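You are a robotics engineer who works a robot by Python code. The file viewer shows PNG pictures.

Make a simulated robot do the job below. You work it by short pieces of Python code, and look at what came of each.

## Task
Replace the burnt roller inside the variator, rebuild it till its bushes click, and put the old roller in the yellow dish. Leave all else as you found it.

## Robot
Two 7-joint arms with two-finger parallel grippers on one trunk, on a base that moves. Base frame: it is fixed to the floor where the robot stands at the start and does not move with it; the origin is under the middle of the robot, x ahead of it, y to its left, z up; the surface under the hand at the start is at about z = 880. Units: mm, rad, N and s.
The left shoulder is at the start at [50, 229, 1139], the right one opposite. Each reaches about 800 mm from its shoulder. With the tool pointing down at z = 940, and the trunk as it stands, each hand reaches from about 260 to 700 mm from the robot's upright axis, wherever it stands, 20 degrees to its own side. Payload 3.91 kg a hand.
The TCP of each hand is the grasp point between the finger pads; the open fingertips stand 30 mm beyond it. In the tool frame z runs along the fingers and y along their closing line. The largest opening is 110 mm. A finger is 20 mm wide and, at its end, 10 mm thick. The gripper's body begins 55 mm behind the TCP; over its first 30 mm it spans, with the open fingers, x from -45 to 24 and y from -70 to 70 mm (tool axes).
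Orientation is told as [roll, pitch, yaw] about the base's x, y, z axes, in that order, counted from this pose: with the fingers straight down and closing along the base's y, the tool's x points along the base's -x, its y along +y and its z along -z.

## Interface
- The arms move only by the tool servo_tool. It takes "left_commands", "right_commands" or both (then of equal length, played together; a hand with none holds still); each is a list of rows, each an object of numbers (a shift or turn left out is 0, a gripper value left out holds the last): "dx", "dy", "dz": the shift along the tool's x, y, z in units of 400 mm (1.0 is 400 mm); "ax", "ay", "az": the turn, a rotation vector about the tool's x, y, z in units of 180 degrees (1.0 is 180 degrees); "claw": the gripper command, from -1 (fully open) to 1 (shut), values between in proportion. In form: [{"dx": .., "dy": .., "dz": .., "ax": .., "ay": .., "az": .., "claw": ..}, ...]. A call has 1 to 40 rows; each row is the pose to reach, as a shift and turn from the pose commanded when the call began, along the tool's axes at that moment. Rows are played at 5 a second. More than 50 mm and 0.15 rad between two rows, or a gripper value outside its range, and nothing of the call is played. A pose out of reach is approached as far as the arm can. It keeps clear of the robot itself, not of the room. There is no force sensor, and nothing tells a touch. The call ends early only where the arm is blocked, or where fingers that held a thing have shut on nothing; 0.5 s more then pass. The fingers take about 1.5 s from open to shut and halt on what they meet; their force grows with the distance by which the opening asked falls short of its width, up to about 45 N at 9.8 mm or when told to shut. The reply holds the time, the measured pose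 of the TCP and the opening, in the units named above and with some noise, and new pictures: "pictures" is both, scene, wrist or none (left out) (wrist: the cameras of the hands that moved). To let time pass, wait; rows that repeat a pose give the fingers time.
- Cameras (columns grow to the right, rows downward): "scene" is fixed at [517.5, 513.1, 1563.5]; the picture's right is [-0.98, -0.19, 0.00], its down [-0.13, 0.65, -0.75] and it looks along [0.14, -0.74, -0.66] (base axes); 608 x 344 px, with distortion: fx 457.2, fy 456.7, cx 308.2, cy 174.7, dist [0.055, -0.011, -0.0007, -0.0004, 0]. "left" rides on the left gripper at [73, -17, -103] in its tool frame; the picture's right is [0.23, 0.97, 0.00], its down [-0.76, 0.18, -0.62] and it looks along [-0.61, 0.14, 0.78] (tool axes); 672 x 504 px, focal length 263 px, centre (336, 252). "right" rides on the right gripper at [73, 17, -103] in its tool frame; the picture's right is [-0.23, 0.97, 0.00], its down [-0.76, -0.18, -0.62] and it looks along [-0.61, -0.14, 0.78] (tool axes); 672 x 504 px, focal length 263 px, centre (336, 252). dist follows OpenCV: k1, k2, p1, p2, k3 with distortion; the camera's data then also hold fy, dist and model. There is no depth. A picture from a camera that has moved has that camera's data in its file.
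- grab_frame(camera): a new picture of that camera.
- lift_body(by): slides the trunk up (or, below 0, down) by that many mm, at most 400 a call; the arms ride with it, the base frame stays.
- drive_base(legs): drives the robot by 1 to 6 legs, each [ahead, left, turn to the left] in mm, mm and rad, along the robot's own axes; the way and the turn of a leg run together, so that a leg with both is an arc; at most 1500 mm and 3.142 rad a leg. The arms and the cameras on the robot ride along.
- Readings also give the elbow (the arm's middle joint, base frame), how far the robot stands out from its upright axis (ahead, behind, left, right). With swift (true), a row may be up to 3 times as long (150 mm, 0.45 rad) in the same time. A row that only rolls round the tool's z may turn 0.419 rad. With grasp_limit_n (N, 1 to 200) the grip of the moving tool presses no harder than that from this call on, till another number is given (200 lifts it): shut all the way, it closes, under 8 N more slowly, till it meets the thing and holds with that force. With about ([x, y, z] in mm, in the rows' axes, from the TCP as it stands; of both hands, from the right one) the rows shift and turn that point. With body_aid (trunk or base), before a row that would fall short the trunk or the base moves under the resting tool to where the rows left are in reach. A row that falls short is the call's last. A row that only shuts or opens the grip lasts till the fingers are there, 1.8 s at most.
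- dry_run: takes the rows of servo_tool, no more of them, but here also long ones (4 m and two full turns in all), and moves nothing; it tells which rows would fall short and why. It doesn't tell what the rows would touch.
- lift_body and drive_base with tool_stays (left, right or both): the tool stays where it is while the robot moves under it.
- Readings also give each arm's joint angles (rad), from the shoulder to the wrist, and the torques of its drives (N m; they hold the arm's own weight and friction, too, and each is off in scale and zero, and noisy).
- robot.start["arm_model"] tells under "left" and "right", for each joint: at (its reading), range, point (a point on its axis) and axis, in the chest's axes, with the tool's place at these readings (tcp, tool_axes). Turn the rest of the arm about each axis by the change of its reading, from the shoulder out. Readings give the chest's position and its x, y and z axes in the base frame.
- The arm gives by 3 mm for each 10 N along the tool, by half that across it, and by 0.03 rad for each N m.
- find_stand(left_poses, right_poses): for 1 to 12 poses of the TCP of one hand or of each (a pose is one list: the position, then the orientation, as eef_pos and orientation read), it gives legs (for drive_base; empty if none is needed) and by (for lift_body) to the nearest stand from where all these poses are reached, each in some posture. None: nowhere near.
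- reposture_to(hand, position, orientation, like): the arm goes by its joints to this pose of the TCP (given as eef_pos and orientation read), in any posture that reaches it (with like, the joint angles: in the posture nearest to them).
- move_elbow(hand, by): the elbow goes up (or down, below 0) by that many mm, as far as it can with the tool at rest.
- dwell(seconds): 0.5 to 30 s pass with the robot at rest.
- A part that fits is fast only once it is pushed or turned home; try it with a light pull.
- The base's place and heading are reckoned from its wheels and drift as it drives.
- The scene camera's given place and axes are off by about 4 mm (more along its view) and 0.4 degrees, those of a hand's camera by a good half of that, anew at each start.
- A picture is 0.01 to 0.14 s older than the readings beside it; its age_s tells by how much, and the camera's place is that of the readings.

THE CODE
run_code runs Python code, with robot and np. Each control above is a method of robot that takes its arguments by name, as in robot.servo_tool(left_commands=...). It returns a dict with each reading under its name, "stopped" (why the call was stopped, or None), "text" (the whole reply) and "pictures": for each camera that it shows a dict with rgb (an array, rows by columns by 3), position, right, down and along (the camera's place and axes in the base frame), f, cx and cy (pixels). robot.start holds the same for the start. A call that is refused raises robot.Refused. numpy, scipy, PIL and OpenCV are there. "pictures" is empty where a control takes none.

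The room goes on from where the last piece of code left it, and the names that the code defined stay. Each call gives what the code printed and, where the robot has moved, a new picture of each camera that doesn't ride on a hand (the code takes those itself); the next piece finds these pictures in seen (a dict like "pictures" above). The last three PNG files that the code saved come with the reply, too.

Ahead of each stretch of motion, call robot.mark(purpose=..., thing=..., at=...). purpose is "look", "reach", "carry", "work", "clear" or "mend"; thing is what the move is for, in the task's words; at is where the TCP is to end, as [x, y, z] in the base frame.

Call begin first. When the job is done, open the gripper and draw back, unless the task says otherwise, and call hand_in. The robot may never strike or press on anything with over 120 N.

Request:
begin()

```text
The code runs in /workdir/runs/start0.
clock: 0.0
left_eef_pos: [416.3, -9.3, 1100.7]
left_orientation: [0.0, 0.0, 0.0]
left_opening: 110.2
left_joint angles: [1.833, 0.208, -1.407, 1.553, -1.312, 1.787, -1.747]
left_joint torques: [13.01, 0.8, 6.36, -1.7, -0.07, 0.05, 0.09]
left_elbow: [344.8, 274.6, 1221.4]
right_eef_pos: [375.7, -301.1, 1073.7]
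right_orientation: [0.002, -0.001, 0.0]
right_opening: 110.0
right_joint angles: [-0.349, 2.21, 0.49, 2.033, -1.004, 1.367, -2.47]
right_joint torques: [7.98, 6.42, 4.76, -2.85, 0.03, -0.01, -0.03]
right_elbow: [133.2, -471.7, 1312.1]
trunk travel left (down, up): [-359.0, 144.0]
robot x, y, heading: [-0.5, -2.1, 0.004]
stands out: [461.0, 295.0, 333.0, 547.0]
chest position: [-0.9, -0.6, 1137.8]
chest axes: [[1.0, 0.0, 0.0], [0.0, 1.0, 0.0], [0.0, 0.0, 1.0]]
at 0 s; pictures: scene
```

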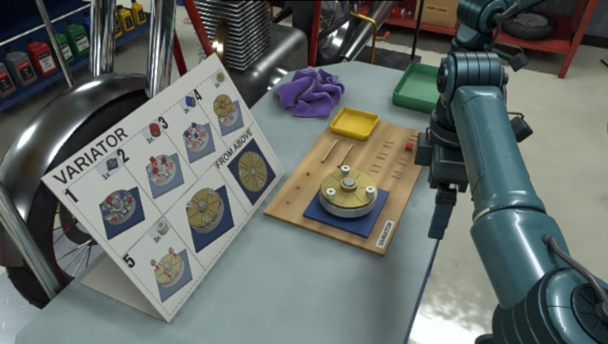

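```python
from PIL import Image
import cv2, json
print(robot.start.keys())
print(json.dumps(robot.start['arm_model'], default=str))
def save(p,name,scale=1,crop=None):
    a=p['rgb'] if isinstance(p,dict) else p
    im=Image.fromarray(np.asarray(a).astype(np.uint8))
    if crop: im=im.crop(crop)
    if scale!=1: im=im.resize((int(im.width*scale),int(im.height*scale)),Image.BICUBIC)
    im.save(name)
F={}
for c in ['scene','left','right']:
    r=robot.grab_frame(camera=c)
    F[c]=r['pictures'][c]
    print({k:v for k,v in F[c].items() if k!='rgb'})
save(F['scene'],'s.png',2.5); save(F['left'],'l.png',2); save(F['right'],'r.png',2)
```

```text
dict_keys(['stopped', 'text', 'clock', 'left_eef_pos', 'left_orientation', 'left_opening', 'left_joint angles', 'left_joint torques', 'left_elbow', 'right_eef_pos', 'right_orientation', 'right_opening', 'right_joint angles', 'right_joint torques', 'right_elbow', 'trunk travel left (down, up)', 'robot x, y, heading', 'stands out', 'chest position', 'chest axes', 'pictures', 'arm_model'])
{"left": {"at": [1.8326, 0.20769, -1.40691, 1.55282, -1.31336, 1.78722, -1.7469], "range": [[-1.15192, 2.96706], [-0.40143, 2.56563], [-2.56563, 2.56563], [0.03491, 2.51327], [-2.86234, 2.86234], [-2.00713, 2.00713], [-3.00197, 3.00197]], "point": [[50.0, 164.6, 0.0], [50.0, 229.0, 0.0], [137.9, 248.2, 23.5], [346.1, 273.6, 82.7], [381.4, 185.8, 108.3], [416.3, -10.4, 152.1], [416.3, -10.4, 97.1]], "axis": [[0.0, -1.0, 0.0], [-0.2588, 0.0, 0.9659], [-0.9452, -0.2062, -0.2532], [0.2878, -0.1597, -0.9443], [-0.1712, 0.9616, -0.2148], [0.9845, 0.1754, 0.0007], [-0.0007, -0.0001, 1.0]], "slides": [false, false, false, false, false, false, false], "tcp": [416.4, -10.4, -37.9], "tool_axes": [[-1.0, -0.0002, -0.0007], [-0.0002, 1.0, 0.0001], [0.0007, 0.0001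, -1.0]]}, "right": {"at": [-0.34837, 2.20976, 0.49114, 2.03401, -1.00322, 1.36747, -2.46964], "range": [[-1.15192, 2.96706], [-0.40143, 2.56563], [-2.56563, 2.56563], [0.03491, 2.51327], [-2.86234, 2.86234], [-2.00713, 2.00713], [-3.00197, 3.00197]], "point": [[50.0, -164.6, 0.0], [50.0, -229.0, 0.0], [68.9, -303.6, 52.1], [132.3, -472.2, 174.9], [218.0, -425.5, 166.1], [374.3, -301.0, 125.0], [374.3, -300.9, 70.0]], "axis": [[0.0, -1.0, 0.0], [-0.94, 0.0, 0.3413], [0.2036, -0.8027, 0.5606], [-0.2017, 0.5259, 0.8263], [0.7661, 0.6103, -0.2015], [-0.623, 0.7823, 0.0006], [0.0, 0.0008, -1.0]], "slides": [false, false, false, false, false, false, false], "tcp": [374.3, -300.8, -65.0], "tool_axes": [[-1.0, -0.0007, 0.0], [-0.0007, 1.0, 0.0008], [0.0, 0.0008, -1.0]]}}
{'position': array([ 517.5,  513.1, 1563.5]), 'right': array([-0.9818, -0.1901,  0.    ]), 'down': array([-0.1256,  0.6489, -0.7504]), 'along': array([ 0.1426, -0.7367, -0.661 ]), 'f': 457.2, 'cx': 308.2, 'cy': 174.7, 'fy': 456.7, 'dist': array([ 0.055 , -0.011 , -0.0007, -0.0004,  0.    ]), 'model': 'radial', 'age_s': 0.094}
{'position': array([ 342.7,  -27.3, 1203.4]), 'right': array([-2.285e-01,  9.736e-01,  7.000e-04]), 'down': array([0.7613, 0.1782, 0.6235]), 'along': array([ 0.6068,  0.143 , -0.7819]), 'f': 263.4, 'cx': 336.0, 'cy': 252.0, 'age_s': 0.03}
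{'position': array([ 300.7, -284.5, 1178. ]), 'right': array([2.268e-01, 9.740e-01, 8.000e-04]), 'down': array([ 0.7614, -0.1778,  0.6234]), 'along': array([ 0.6073, -0.1407, -0.782 ]), 'f': 263.4, 'cx': 336.0, 'cy': 252.0, 'age_s': 0.031}
at 0 s; pictures: s.png, l.png, r.png
```

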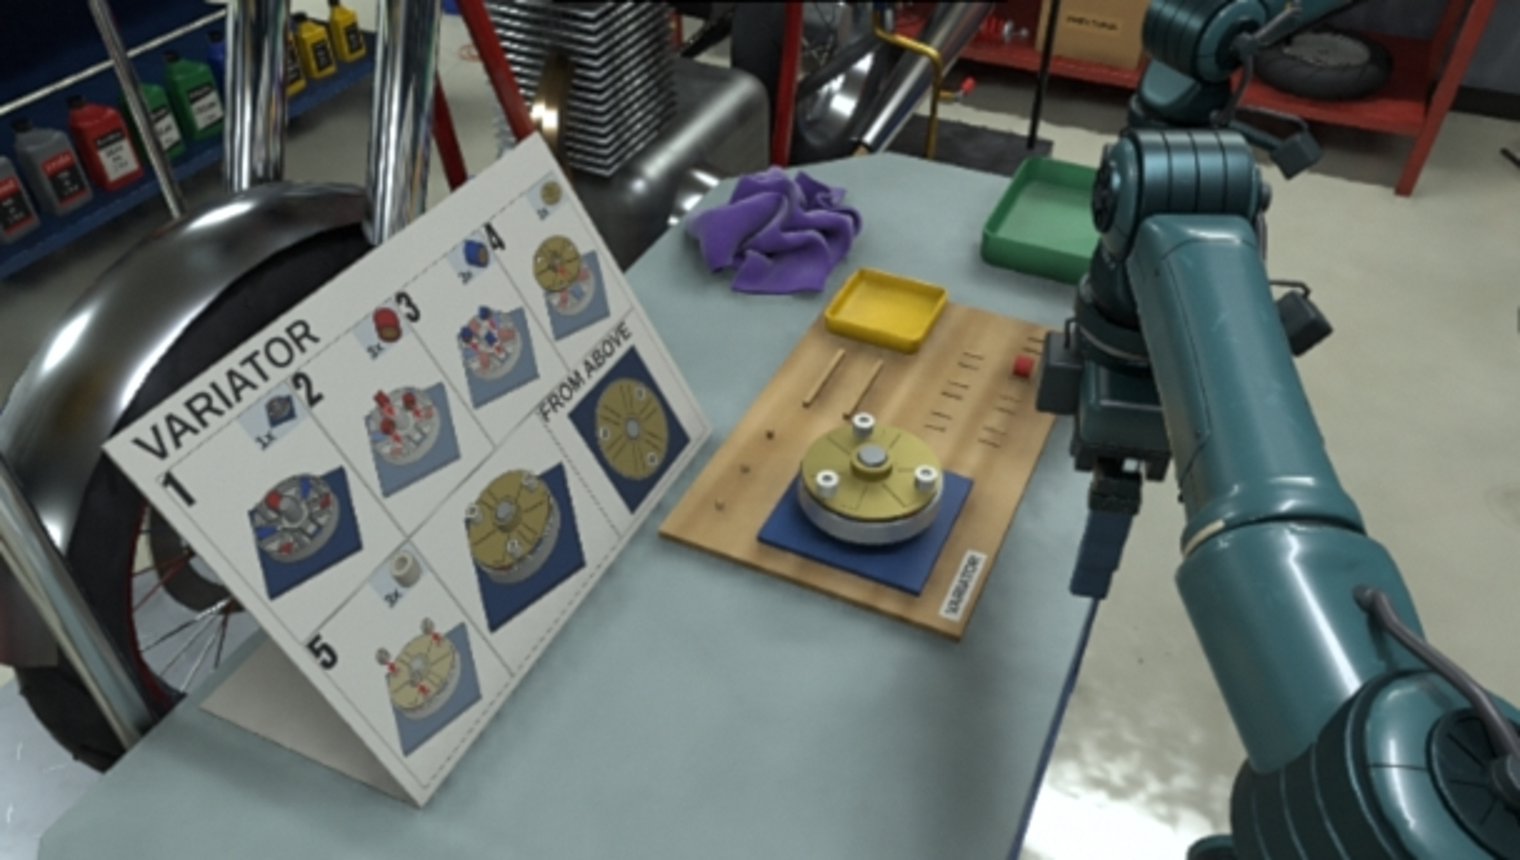

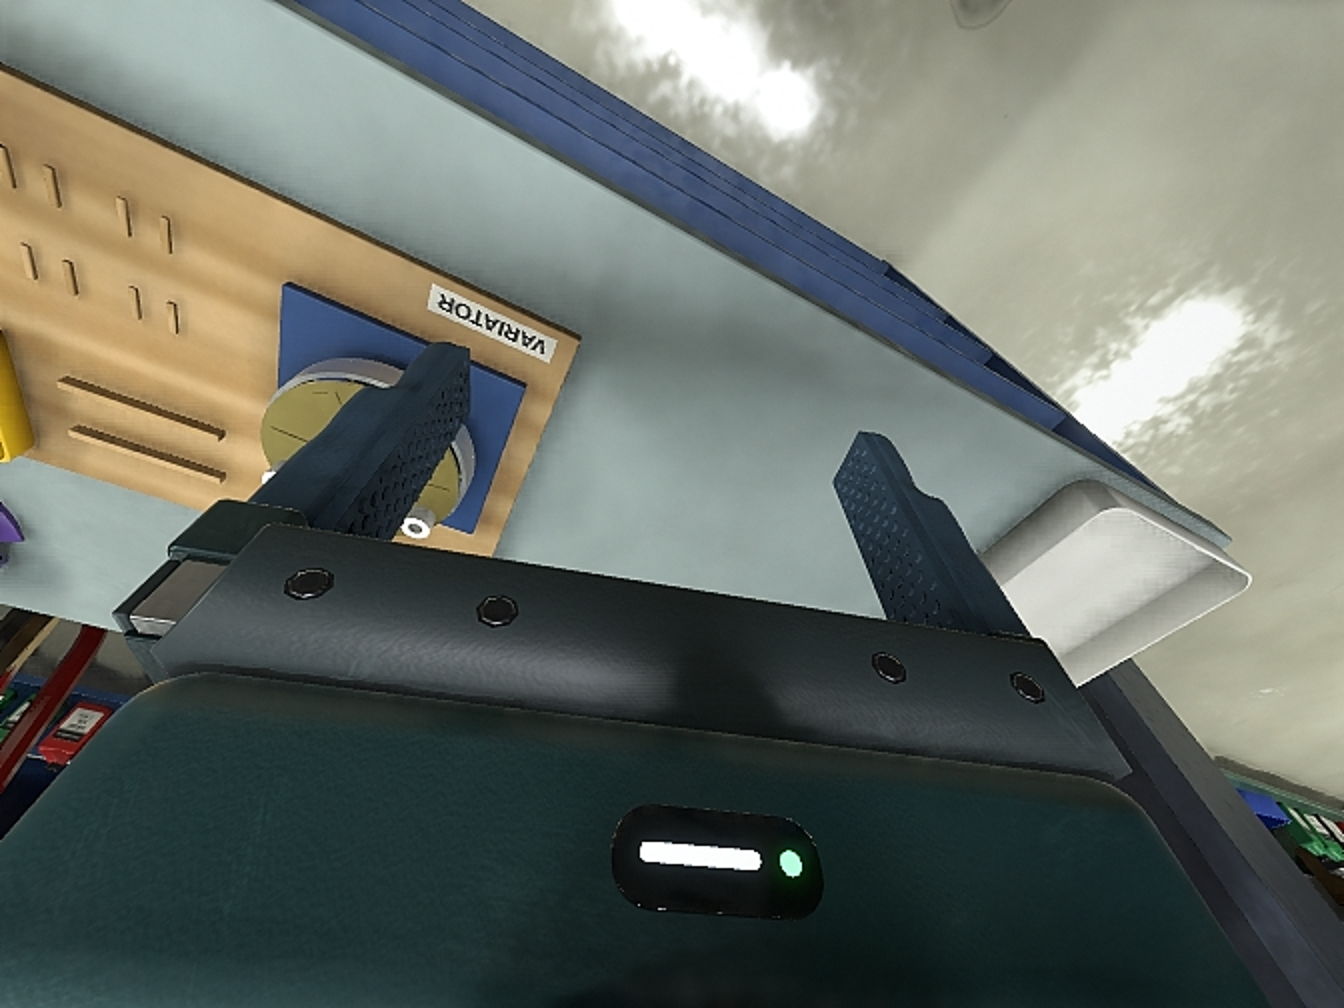

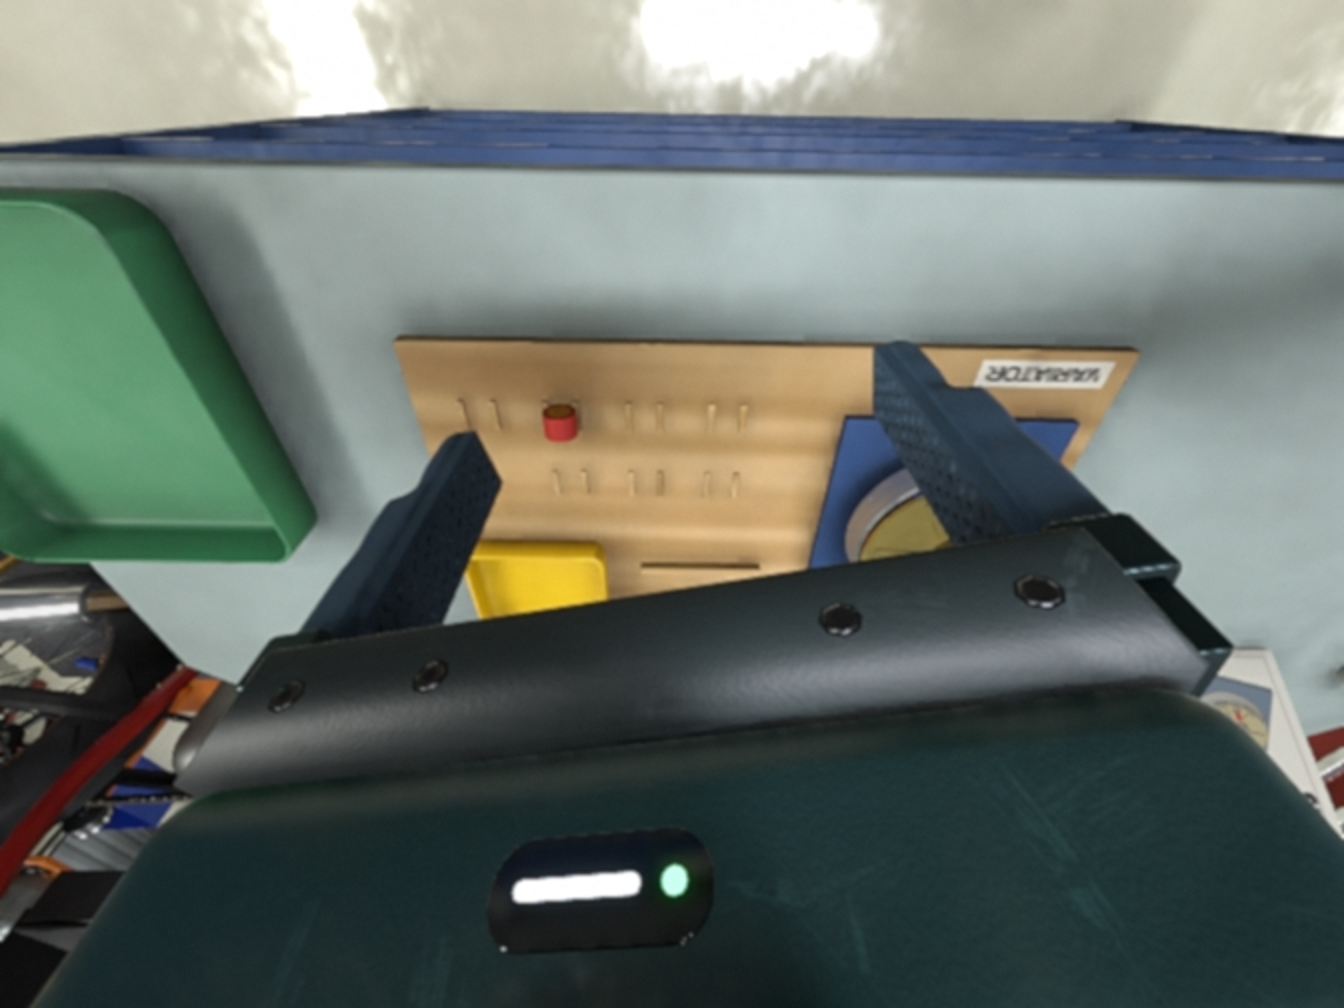

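```python
def avg(c,n=8):
    ps=[robot.grab_frame(camera=c)['pictures'][c] for i in range(n)]
    p=dict(ps[-1]); p['rgb']=np.mean([q['rgb'].astype(float) for q in ps],0)
    for k in ['position','right','down','along']:
        p[k]=np.mean([q[k] for q in ps],0)
    return p
S0=avg('scene',16); L0=avg('left',8); R0=avg('right',8)
save(S0,'a.png',6,(35,50,285,260)); save(S0,'b.png',7,(255,100,435,260)); save(S0,'c.png',7,(110,130,285,325))
```

```text
at 0 s; pictures: a.png, b.png, c.png
```

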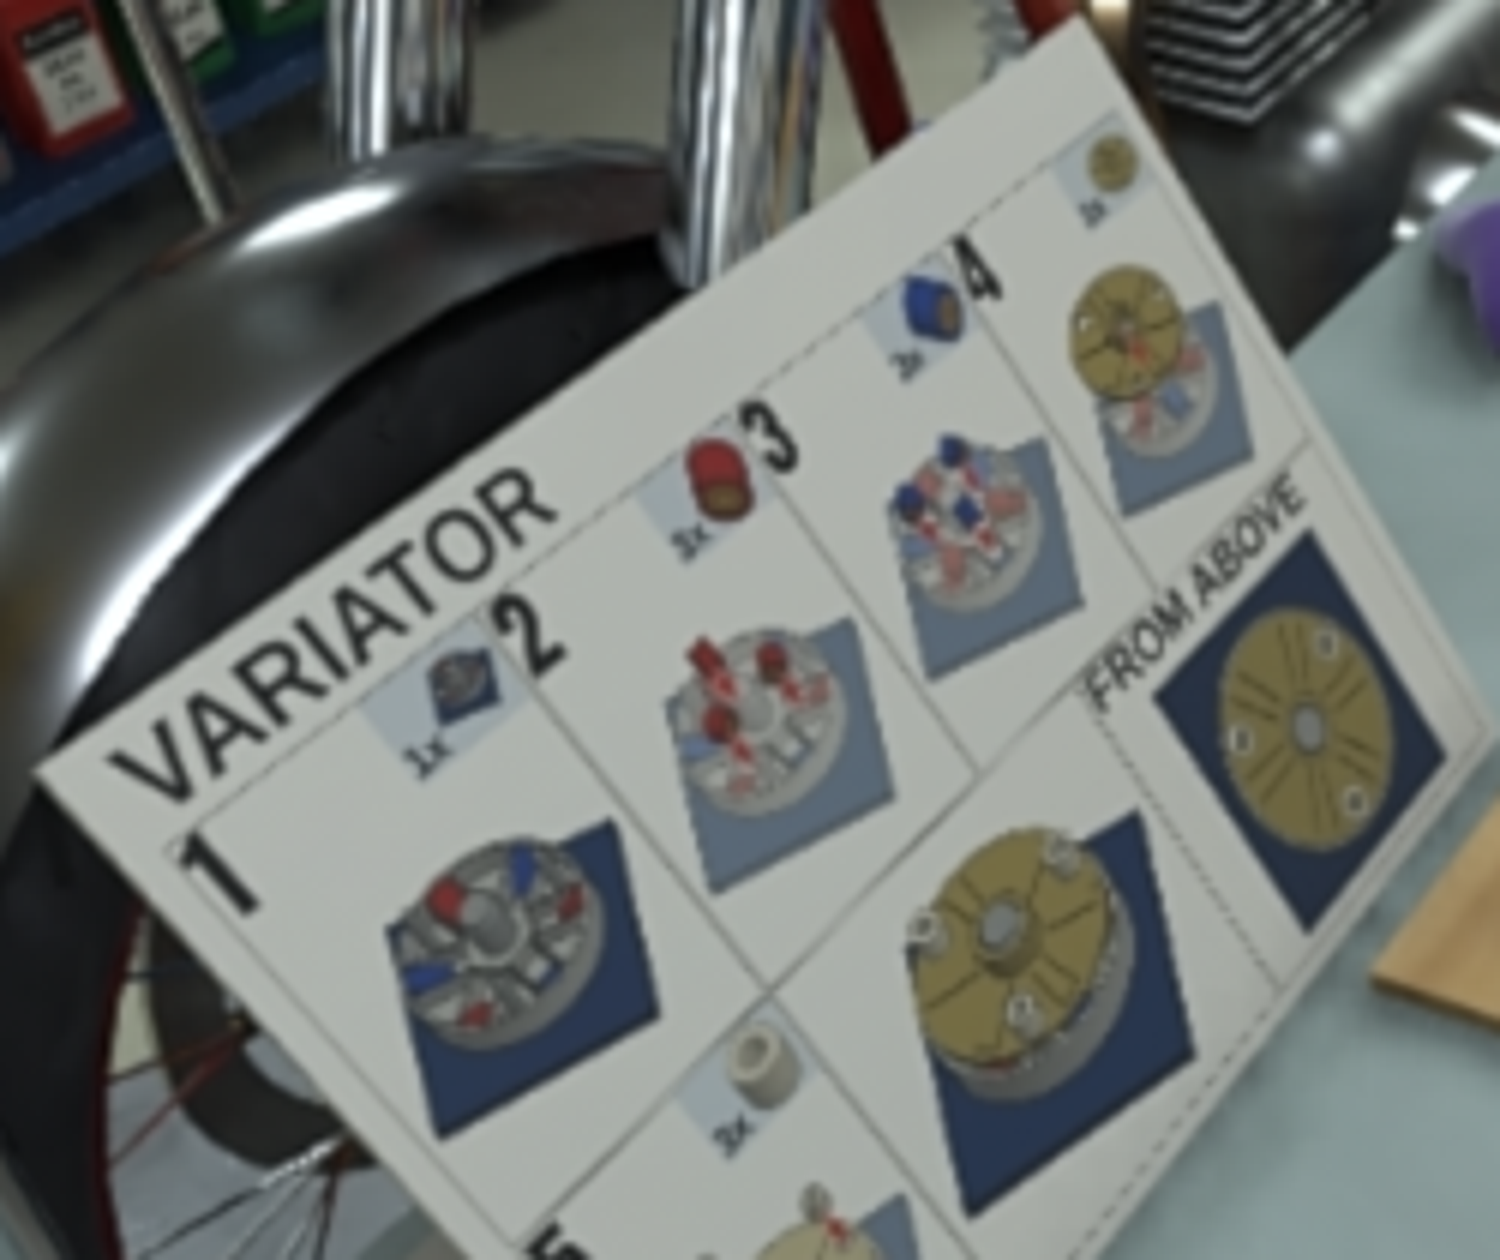

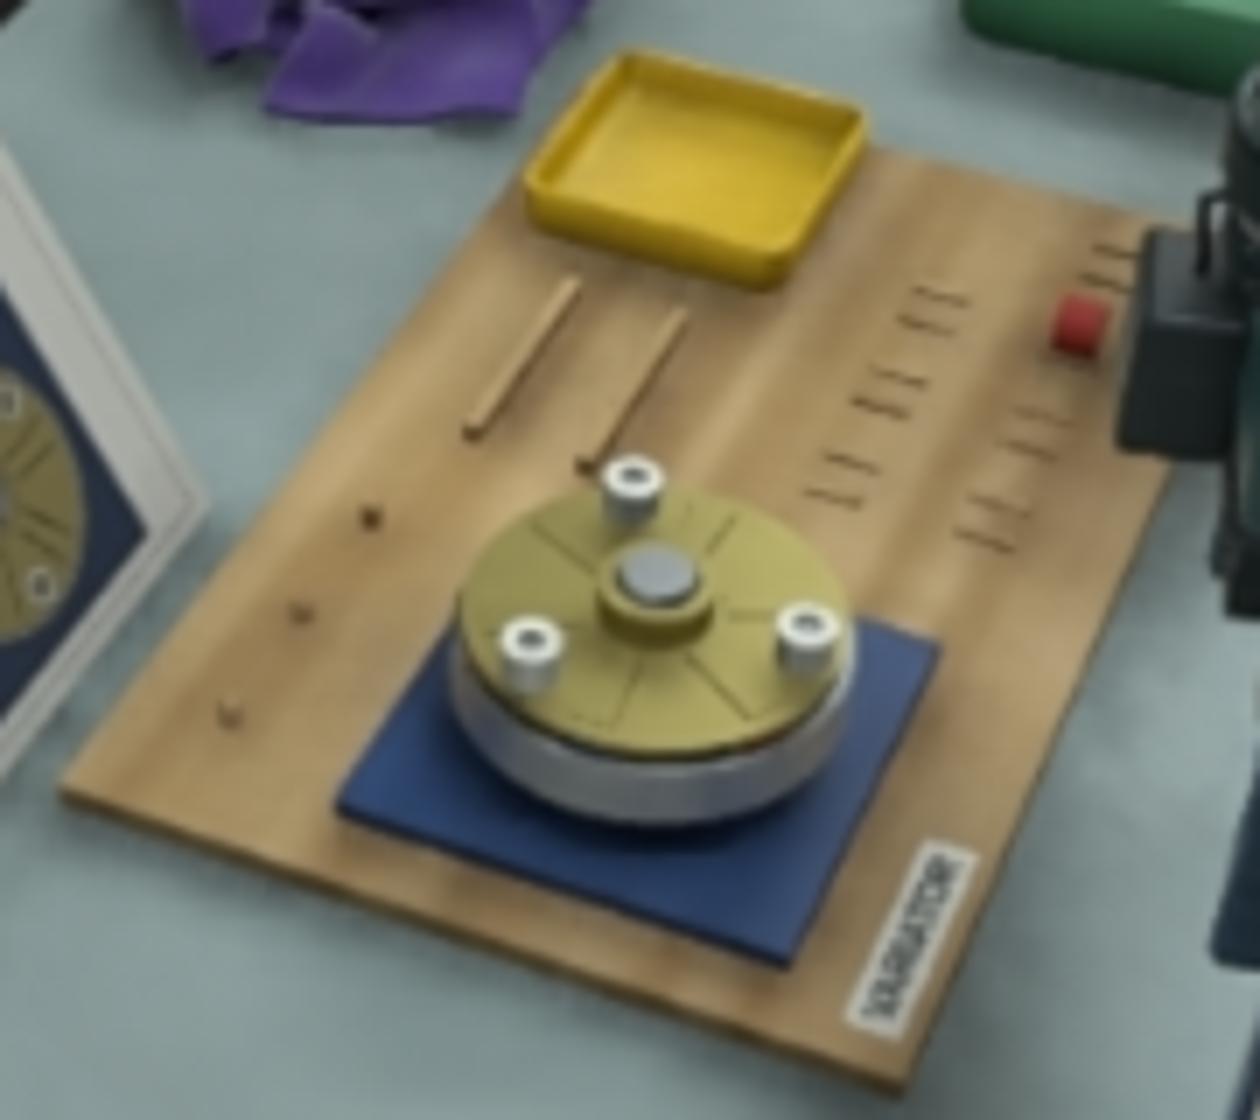

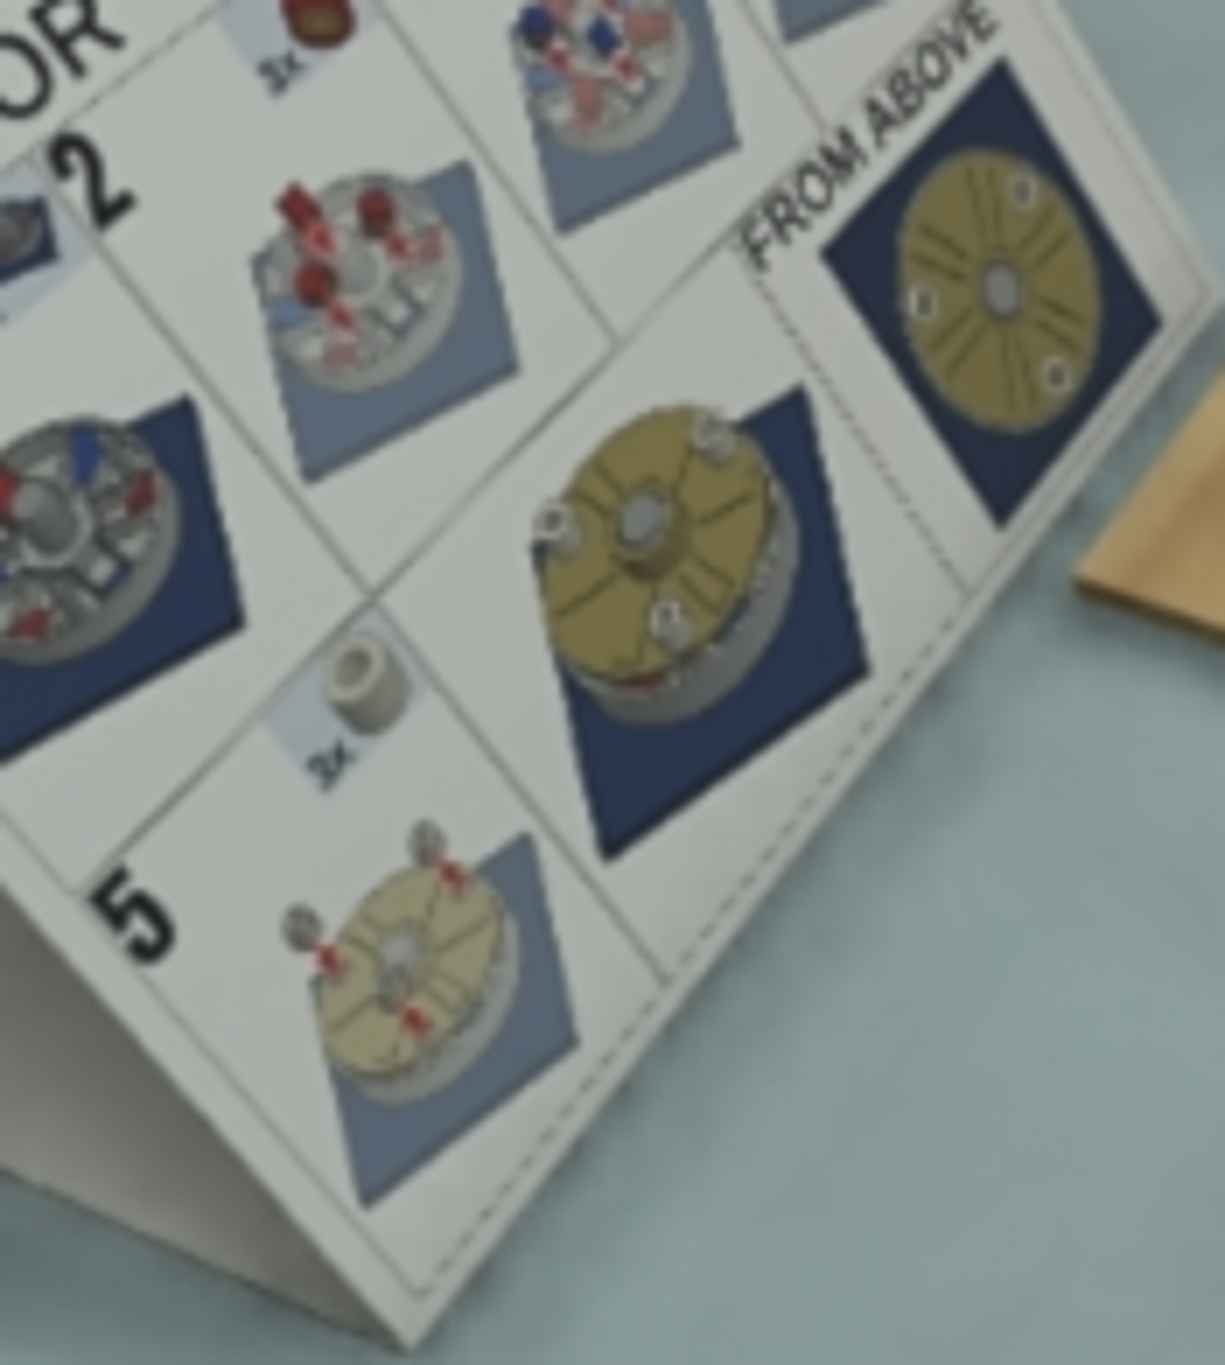

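```python
from scipy.spatial.transform import Rotation as Rot
from scipy.optimize import least_squares
np.set_printoptions(precision=2,suppress=True,linewidth=160)
def camR(p):
    M=np.array([p['right'],p['down'],p['along']],float)
    u,s,vt=np.linalg.svd(M); return u@vt
def proj(p,X):
    X=np.asarray(X,float); c=(X-p['position'])@camR(p).T
    x=c[...,0]/c[...,2]; y=c[...,1]/c[...,2]
    if 'dist' in p and p['dist'] is not None:
        k1,k2,p1,p2,k3=p['dist']; r2=x*x+y*y; g=1+k1*r2+k2*r2**2+k3*r2**3
        x,y=x*g+2*p1*x*y+p2*(r2+2*x*x), y*g+p1*(r2+2*y*y)+2*p2*x*y
    return np.stack([p['f']*x+p['cx'],p.get('fy',p['f'])*y+p['cy']],-1)
def ray(p,uv):
    if 'dist' in p and p['dist'] is not None:
        K=np.array([[p['f'],0,p['cx']],[0,p.get('fy',p['f']),p['cy']],[0,0,1]])
        x,y=cv2.undistortPoints(np.array([[uv]],float),K,np.array(p['dist']))[0,0]
    else:
        x=(uv[0]-p['cx'])/p['f']; y=(uv[1]-p['cy'])/p['f']
    d=np.array([x,y,1])@camR(p); return d/np.linalg.norm(d)
def onz(p,uv,z):
    d=ray(p,uv); return p['position']+d*(z-p['position'][2])/d[2]
def tri(obs):
    A=np.zeros((3,3)); b=np.zeros(3)
    for p,uv in obs:
        d=ray(p,uv); M=np.eye(3)-np.outer(d,d); A+=M; b+=M@p['position']
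    X=np.linalg.solve(A,b)
    return X,[np.round(proj(p,X)-uv,1) for p,uv in obs]
def topview(p,z,x0,x1,y0,y1,s=4,grid=20):
    # up = +x, left = +y
    xs=x1-(np.arange(int((x1-x0)*s))+.5)/s; ys=y1-(np.arange(int((y1-y0)*s))+.5)/s
    XX,YY=np.meshgrid(xs,ys,indexing='ij')
    uv=proj(p,np.stack([XX,YY,np.full_like(XX,z)],-1)).astype(np.float32)-0.5
    im=cv2.remap(np.asarray(p['rgb']).astype(np.float32),uv[...,0],uv[...,1],cv2.INTER_CUBIC)
    im=np.ascontiguousarray(np.clip(im,0,255).astype(np.uint8))
    if grid:
        for x in range(int(np.ceil(x0/grid))*grid,int(x1)+1,grid):
            r=int((x1-x)*s); cv2.putText(im,str(x),(2,r+4),0,0.4,(255,0,0),1)
            for y in range(int(np.ceil(y0/grid))*grid,int(y1)+1,grid):
                c=int((y1-y)*s); cv2.drawMarker(im,(c,r),(255,0,0),cv2.MARKER_CROSS,5,1)
        for y in range(int(np.ceil(y0/grid))*grid,int(y1)+1,grid):
            cv2.putText(im,str(y),(int((y1-y)*s)-16,12),0,0.4,(255,0,0),1)
    return im
sb=lambda u,v:(255+u/7,100+v/7)
print('board near-left corner',tri([(S0,sb(903,1083)),(L0,(580/2,338/2)),(R0,(1138/2,350/2))]))
print('blue corner near right',tri([(S0,sb(940,648)),(L0,(285/2,286/2)),(R0,(846/2,419/2))]))
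print('blue corner near left',tri([(S0,sb(788,957)),(L0,(527/2,386/2)),(R0,(1078/2,423/2))]))
print('roller',tri([(S0,sb(1080,325)),(R0,(560/2,423/2))]))
print('bush',tri([(S0,sb(531,640)),(L0,(415/2,527/2))]))
print('rail end',tri([(S0,sb(472,428)),(L0,(222/2,479/2))]))
print('rail end',tri([(S0,sb(680,312)),(L0,(59/2,381/2)),(R0,(641/2,570/2))]))
save(topview(S0,888,330,760,-480,20,2.6),'a.png');save(topview(L0,888,330,760,-480,20,2.6),'b.png');save(topview(R0,888,330,760,-480,20,2.6),'c.png')
```

```text
board near-left corner (array([478.99, -51.37, 882.78]), [array([ 1.5, -0.5]), array([2.2, 2.8]), array([-3.2, -0.2])])
blue corner near right (array([ 481.65, -217.54,  890.51]), [array([ 0.4, -1.3]), array([3.9, 1.5]), array([-1.2, -0.7])])
blue corner near left (array([514.2 , -80.48, 893.07]), [array([ 1. , -0.5]), array([1.7, 2.8]), array([-2.1, -1.3])])
roller (array([ 445.74, -389.76,  886.92]), [array([-0.4, -0.5]), array([ 0.3, -1.2])])
bush (array([ 598.36, -137.1 ,  945.27]), [array([-0.2, -0.6]), array([ 0.8, -0.6])])
rail end (array([ 641.11, -298.33,  885.31]), [array([-0.1, -0.7]), array([ 1.2, -0.6])])
rail end (array([ 580.35, -374.5 ,  888.  ]), [array([ 0.2, -1.6]), array([3.4, 1.6]), array([-0.3, -2. ])])
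at 0 s; pictures: a.png, b.png, c.png
```

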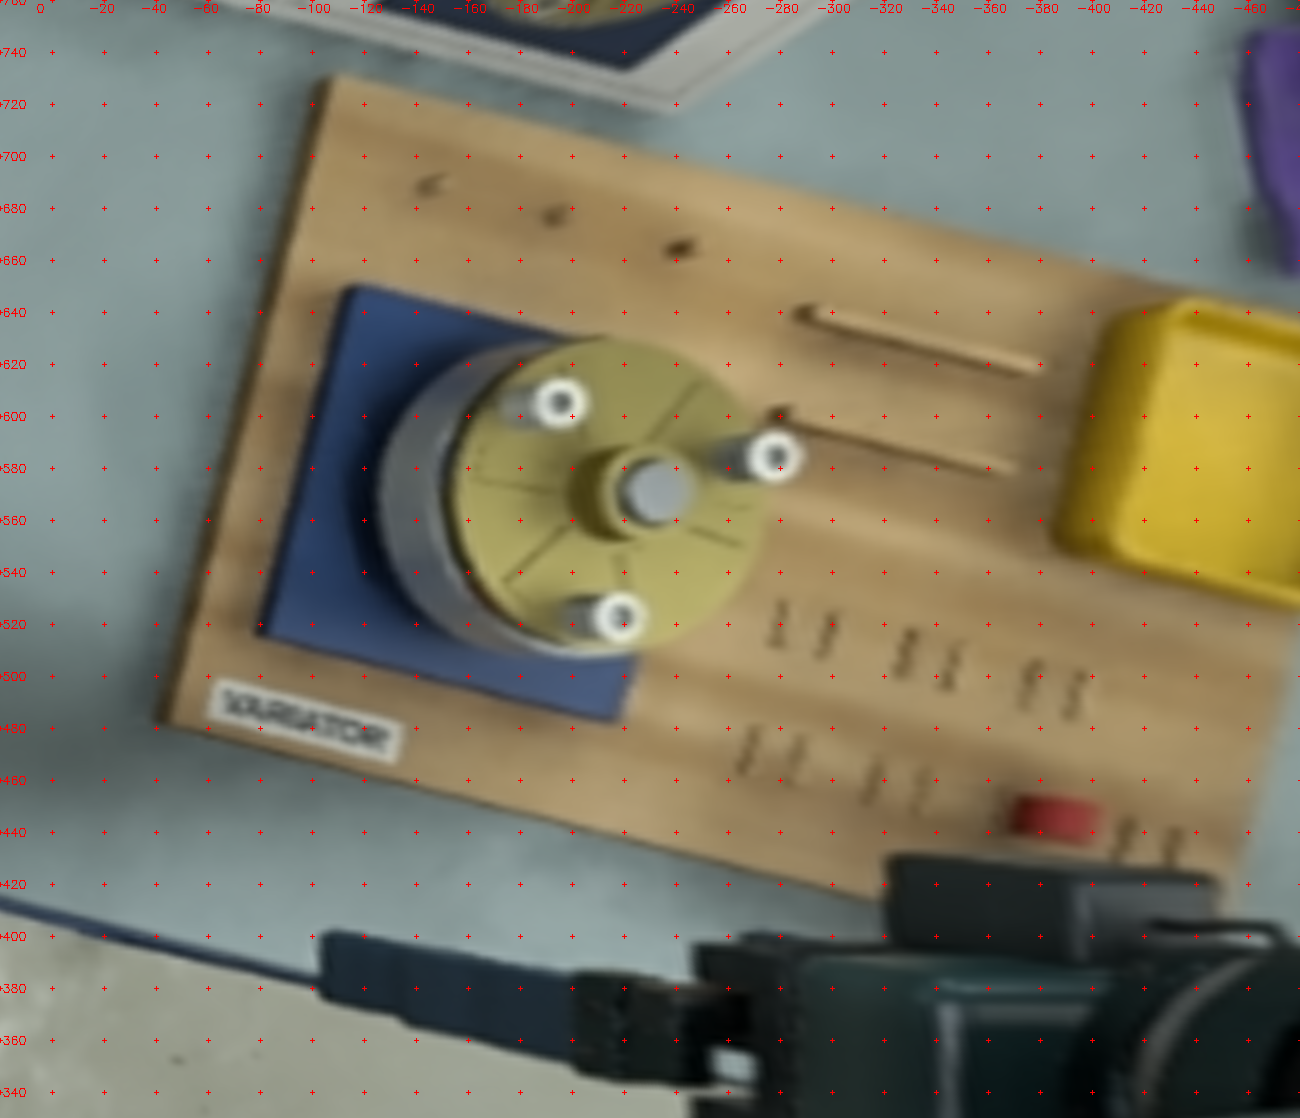

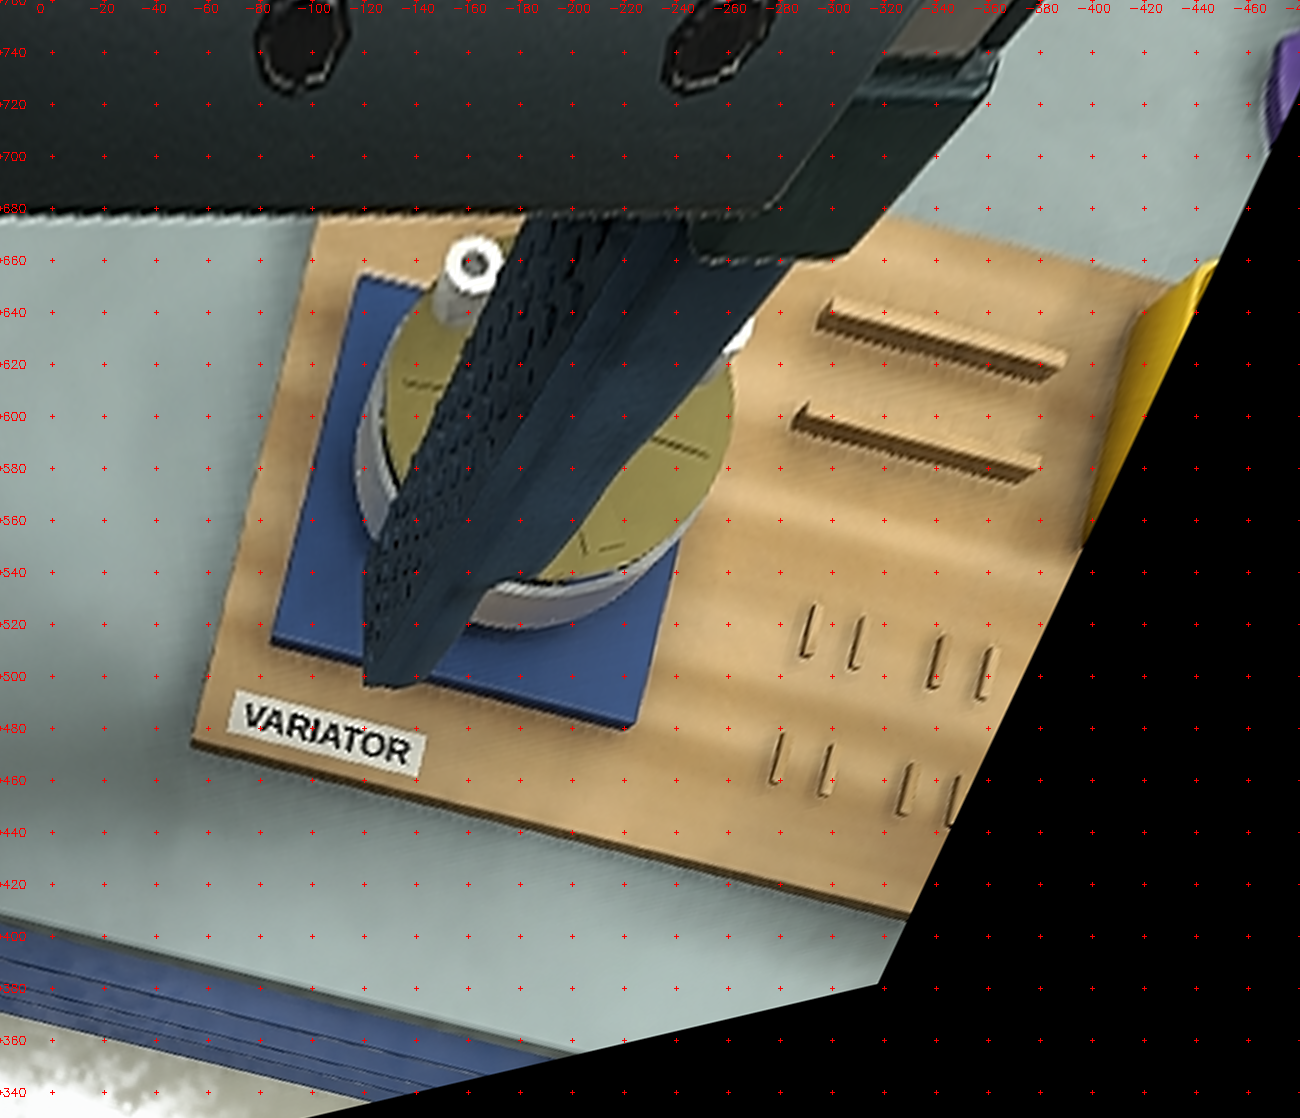

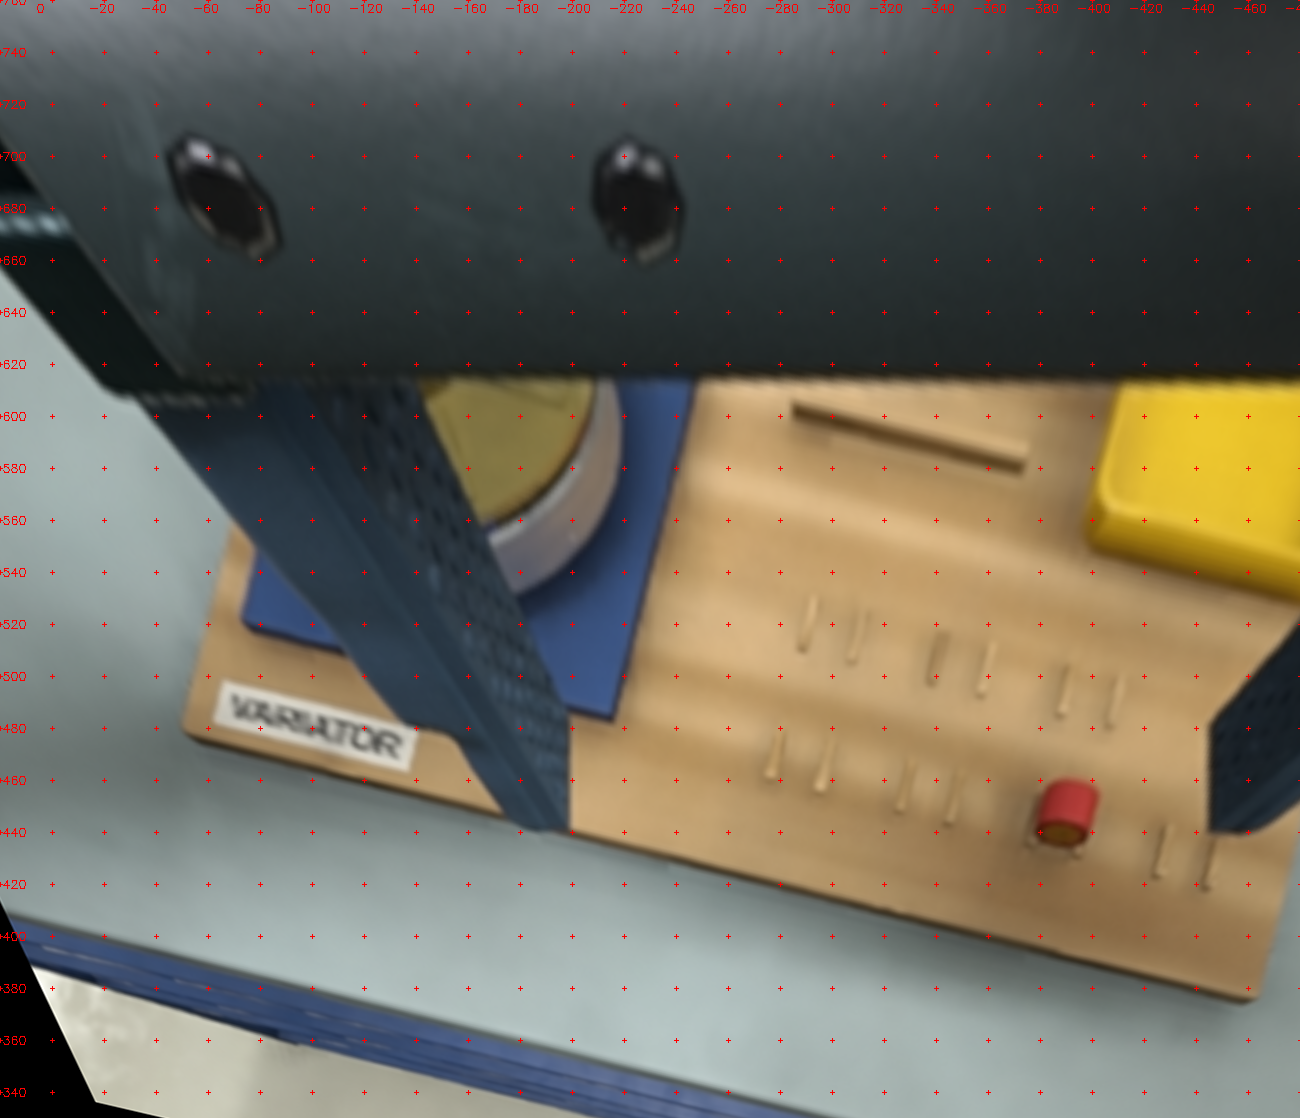

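```python
r=robot.grab_frame(camera='right'); print(r.keys()); print(r['text'])
import time
t=time.time()
ps=[robot.grab_frame(camera='right') for i in range(12)]
print(time.time()-t)
print(np.array([p['pictures']['right']['position'] for p in ps]))
print(np.array([p['pictures']['right']['along'] for p in ps])*100)
print([p.get('right_eef_pos') for p in ps])
print([m for m in dir(robot) if not m.startswith('_')])
```

```text
dict_keys(['stopped', 'text', 'taken', 'pictures'])
taken
3.836787700653076
[[ 300.7 -284.5 1178. ]
 [ 300.7 -284.5 1178. ]
 [ 300.7 -284.5 1178. ]
 [ 300.7 -284.5 1178. ]
 [ 300.7 -284.5 1178. ]
 [ 300.7 -284.5 1178. ]
 [ 300.7 -284.5 1178. ]
 [ 300.7 -284.5 1178. ]
 [ 300.7 -284.5 1178. ]
 [ 300.7 -284.5 1178. ]
 [ 300.7 -284.5 1178. ]
 [ 300.7 -284.5 1178. ]]
[[ 60.73 -14.07 -78.2 ]
 [ 60.73 -14.07 -78.2 ]
 [ 60.73 -14.07 -78.2 ]
 [ 60.73 -14.07 -78.2 ]
 [ 60.73 -14.07 -78.2 ]
 [ 60.73 -14.07 -78.2 ]
 [ 60.73 -14.07 -78.2 ]
 [ 60.73 -14.07 -78.2 ]
 [ 60.73 -14.07 -78.2 ]
 [ 60.73 -14.07 -78.2 ]
 [ 60.73 -14.07 -78.2 ]
 [ 60.73 -14.07 -78.2 ]]
[None, None, None, None, None, None, None, None, None, None, None, None]
['Refused', 'start']
at 0 s; pictures: none, as the robot has not moved
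```

```python
D0=np.diag([-1.,1,-1])
def Rof(yaw,pitch=0,roll=0):  # degrees
    return Rot.from_euler('xyz',[roll,pitch,yaw],degrees=True).as_matrix()@D0
cmd={'left':dict(p=np.array([416.2,-10.,1101.]),R=Rof(0),o=110.),'right':dict(p=np.array([374.5,-301.,1074.]),R=Rof(0),o=110.)}
def row(h,p,R,o=None):
    c=cmd[h]; d=c['R'].T@(np.asarray(p,float)-c['p'])/400; a=Rot.from_matrix(c['R'].T@R).as_rotvec()/np.pi
    r=dict(dx=d[0],dy=d[1],dz=d[2],ax=a[0],ay=a[1],az=a[2])
    if o is not None: r['claw']=np.clip(1-o/55,-1,1)
    return {k:float(v) for k,v in r.items()}
def plan(h,pts,R=None,o=None,step=30,rstep=0.12,rad=25,nmin=2,turn=(0,1),oat=0.):
    """rounded polyline from the commanded pose through pts, eased; turn = share of the way on which the hand turns"""
    c=cmd[h]; P=[c['p']]+[np.asarray(p,float) for p in pts]
    R=c['R'] if R is None else R
    Q=[P[0]]
    for i in range(1,len(P)-1):
        a=P[i-1]-P[i]; b=P[i+1]-P[i]; la=np.linalg.norm(a); lb=np.linalg.norm(b)
        A=P[i]+a/la*min(rad,la/2); B=P[i]+b/lb*min(rad,lb/2)
        for t in np.linspace(0,1,12): Q.append((1-t)**2*A+2*t*(1-t)*P[i]+t*t*B)
    Q.append(P[-1]); Q=np.array(Q)
    s=np.r_[0,np.cumsum(np.linalg.norm(np.diff(Q,axis=0),axis=1)+1e-9)]; L=s[-1]
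    rv=Rot.from_matrix(c['R'].T@R).as_rotvec()
    for n in range(nmin,41):
        t=np.arange(n+1)/n; e=0.35*t+0.65*(1-np.cos(np.pi*t))/2
        w=np.clip((e-turn[0])/(turn[1]-turn[0]),0,1)
        if np.diff(e).max()*L<=step and np.diff(w).max()*np.linalg.norm(rv)<=rstep: break
    out=[]
    for ei,wi in zip(e[1:],w[1:]):
        p=np.array([np.interp(ei*L,s,Q[:,k]) for k in range(3)])
        out.append((p,c['R']@Rot.from_rotvec(rv*wi).as_matrix(),o if (o is not None and ei>=oat-1e-9) else None))
    return out
def fk(h,q):
    m=robot.start['arm_model'][h]; p=np.array(m['tcp']); R=np.array(m['tool_axes']).T
    for i in range(6,-1,-1):
        ax=np.array(m['axis'][i]); ax/=np.linalg.norm(ax); T=Rot.from_rotvec(ax*(q[i]-m['at'][i])).as_matrix(); o=np.array(m['point'][i])
        p=o+T@(p-o); R=T@R
    return p,R
LOG=[]
def play(right=None,left=None,**kw):
    pl={k:list(v) for k,v in (('right',right),('left',left)) if v}
    n=max(len(v) for v in pl.values())
    for v in pl.values(): v+= [v[-1]]*(n-len(v))
    args={h+'_commands':[row(h,*x) for x in v] for h,v in pl.items()}
    r=robot.servo_tool(**args,**kw)
    for h,v in pl.items():
        cmd[h]['p']=np.array(v[-1][0],float); cmd[h]['R']=v[-1][1]
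        for x in v:
            if x[2] is not None: cmd[h]['o']=x[2]
        f=fk(h,r[h+'_joint angles'])[0]
        print(h,'cmd',cmd[h]['p'],'meas-cmd',np.array(r[h+'_eef_pos'])-cmd[h]['p'],'fk-cmd',f+[0,0,1139]-cmd[h]['p'],'ori',np.degrees(r[h+'_orientation']),'open',r[h+'_opening'])
        print('   q',r[h+'_joint angles'],'tau',r[h+'_joint torques'])
    print('   t',r['clock'],'stopped',r['stopped'],'chest',r['chest position'],r['trunk travel left (down, up)'])
    if r['stopped']: print(r['text'])
    LOG.append((r,{h:dict(cmd[h]) for h in cmd})); 
    return r
for p,y in [((522,-153,1030),-14),((522,-153,962),-14),((597,-133,962),16),((597,-133,1010),16),((579,-208,962),-40),((608,-333,935),-14),((608,-333,1020),-14),((585,-450,925),-14),((445,-388,920),-14),((479,-150,920),-14)]:
    r=robot.dry_run(right_commands=[row('right',p,Rof(y))]); print(p,y,r['text'])
```

```text
(522, -153, 1030) -14 right hand would fall short: row 1 (row 1: joint 1, 2 at its end (1 is at the shoulder); short by 19.0 mm and 0.017 rad; another posture of the arm reaches the last pose; with body_aid the robot looks for a place from which the rows are in reach)
(522, -153, 962) -14 right hand would fall short: row 1 (row 1: joint 1, 2 at its end (1 is at the shoulder); short by 31.0 mm and 0.035 rad; another posture of the arm reaches the last pose; with body_aid the robot looks for a place from which the rows are in reach)
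(597, -133, 962) 16 right hand would fall short: row 1 (row 1: joint 1, 2 at its end (1 is at the shoulder); short by 98.0 mm and 0.105 rad; another posture of the arm reaches the last pose; with body_aid the robot looks for a place from which the rows are in reach)
(597, -133, 1010) 16 right hand would fall short: row 1 (row 1: joint 1, 2 at its end (1 is at the shoulder); short by 90.0 mm and 0.087 rad; another posture of the arm reaches the last pose; with body_aid the robot looks for a place from which the rows are in reach)
(579, -208, 962) -40 right hand would fall short: row 1 (row 1: joint 1, 2 at its end (1 is at the shoulder); short by 40.0 mm and 0.105 rad; another posture of the arm reaches the last pose; with body_aid the robot looks for a place from which the rows are in reach)
(608, -333, 935) -14 right hand would fall short: row 1 (row 1: joint 1, 2 at its end (1 is at the shoulder); short by 31.0 mm and 0.035 rad; another posture of the arm reaches the last pose; with body_aid the robot looks for a place from which the rows are in reach)
(608, -333, 1020) -14 right hand would fall short: row 1 (row 1: joint 1, 2 at its end (1 is at the shoulder); short by 11.0 mm and 0.017 rad; another posture of the arm reaches the last pose; with body_aid the robot looks for a place from which the rows are in reach)
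(585, -450, 925) -14 right hand would fall short: row 1 (row 1: joint 1, 2, 7 at its end (1 is at the shoulder); short by 14.0 mm and 0.017 rad; another posture of the arm reaches the last pose; with body_aid the robot looks for a place from which the rows are in reach)
(445, -388, 920) -14 every row is in reach
(479, -150, 920) -14 right hand would fall short: row 1 (row 1: joint 1, 2 at its end (1 is at the shoulder); short by 21.0 mm and 0.017 rad; another posture of the arm reaches the last pose; with body_aid the robot looks for a place from which the rows are in reach)
at 0 s; pictures: scene
```

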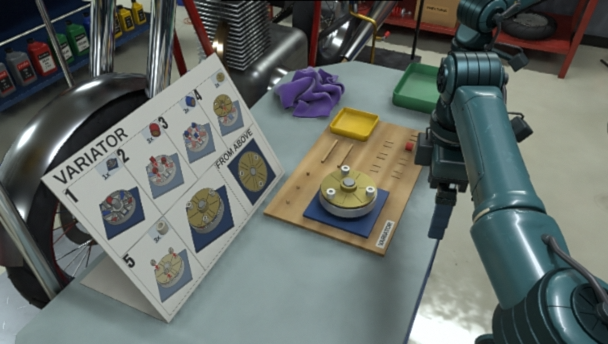

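```python
def elbow(h,q):
    m=robot.start['arm_model'][h]; p=np.array(m['point'][3])
    for i in range(2,-1,-1):
        ax=np.array(m['axis'][i]); T=Rot.from_rotvec(ax*(q[i]-m['at'][i])).as_matrix(); o=np.array(m['point'][i]); p=o+T@(p-o)
    return p+[0,0,1139]
def ik(h,p,R,q0,w=0.3):
    rg=np.array(robot.start['arm_model'][h]['range'])
    def f(q):
        pp,RR=fk(h,q); return np.r_[pp+[0,0,1139]-p,300*Rot.from_matrix(RR@R.T).as_rotvec(),w*(q-q0)]
    s=least_squares(f,np.clip(q0,rg[:,0]+1e-3,rg[:,1]-1e-3),bounds=(rg[:,0],rg[:,1]),max_nfev=60)
    return s.x,np.linalg.norm(s.fun[:6]),np.min(np.minimum(s.x-rg[:,0],rg[:,1]-s.x))
rg=np.array(robot.start['arm_model']['right']['range']); rs=np.random.RandomState(0); sol=[]
for i in range(50):
    q,e,m=ik('right',np.array([522,-153,1030]),Rof(-14),rs.uniform(rg[:,0],rg[:,1]))
    if e<0.5: sol.append((m,q))
for m,q in sorted(sol,key=lambda x:-x[0]): print(round(m,2),q,elbow('right',q))
```

```text
0.56 [ 2.02  0.5  -2.    1.44 -1.15  1.43 -2.07] [ 307.03 -360.39 1253.83]
0.47 [ 1.91  0.53 -1.82  1.44 -1.28  1.53 -2.03] [ 313.38 -369.37 1225.24]
0.39 [ 1.81  0.55 -1.67  1.44 -1.37  1.62 -2.01] [ 317.99 -373.04 1201.79]
0.34 [ 1.75  0.55 -1.59  1.44 -1.43  1.67 -2.  ] [ 320.35 -373.74 1188.72]
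0.34 [ 1.75  0.55 -1.58  1.44  1.71 -1.67  1.14] [ 320.58 -373.71 1187.57]
0.31 [ 2.17  0.41 -2.25  1.44 -0.95  1.29 -2.15] [ 297.08 -339.09 1291.79]
0.29 [ 2.18  0.4  -2.28  1.44  2.21 -1.28  0.98] [ 296.01 -336.18 1295.53]
0.27 [ 1.67  0.55 -1.46  1.44  1.63 -1.74  1.15] [ 323.84 -372.85 1167.77]
0.25 [ 1.65  0.54 -1.43  1.44  1.61 -1.76  1.15] [ 324.52 -372.37 1163.33]
0.1 [ 2.28  0.31 -2.47  1.44 -0.75  1.17 -2.26] [ 287.26 -310.55 1322.21]
0.04 [ 1.43  0.48 -1.08  1.44  1.37 -1.97  1.13] [ 331.56 -356.42 1107.39]
0.0 [ 1.39  0.46 -1.02  1.44  1.33 -2.01  1.12] [ 332.45 -351.55 1097.6 ]
0.0 [ 1.39  0.46 -1.02  1.44 -1.81  2.01 -2.02] [ 332.42 -351.62 1097.62]
0.0 [ 1.39  0.46 -1.02  1.44 -1.81  2.01 -2.02] [ 332.42 -351.62 1097.62]
0.0 [ 1.39  0.46 -1.02  1.44  1.33 -2.01  1.12] [ 332.45 -351.55 1097.6 ]
0.0 [ 1.39  0.46 -1.02  1.44  1.33 -2.01  1.12] [ 332.45 -351.55 1097.6 ]
0.0 [ 1.39  0.46 -1.02  1.44 -1.81  2.01 -2.02] [ 332.42 -351.62 1097.62]
0.0 [ 1.39  0.46 -1.02  1.44  1.33 -2.01  1.12] [ 332.45 -351.55 1097.6 ]
0.0 [ 2.32  0.25 -2.57  1.44  2.5  -1.13  0.82] [ 282.59 -294.2  1334.35]
0.0 [ 1.39  0.46 -1.02  1.44 -1.81  2.01 -2.02] [ 332.42 -351.62 1097.62]
0.0 [ 1.39  0.46 -1.02  1.44  1.33 -2.01  1.12] [ 332.45 -351.55 1097.6 ]
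at 0 s; pictures: none, as the robot has not moved
```

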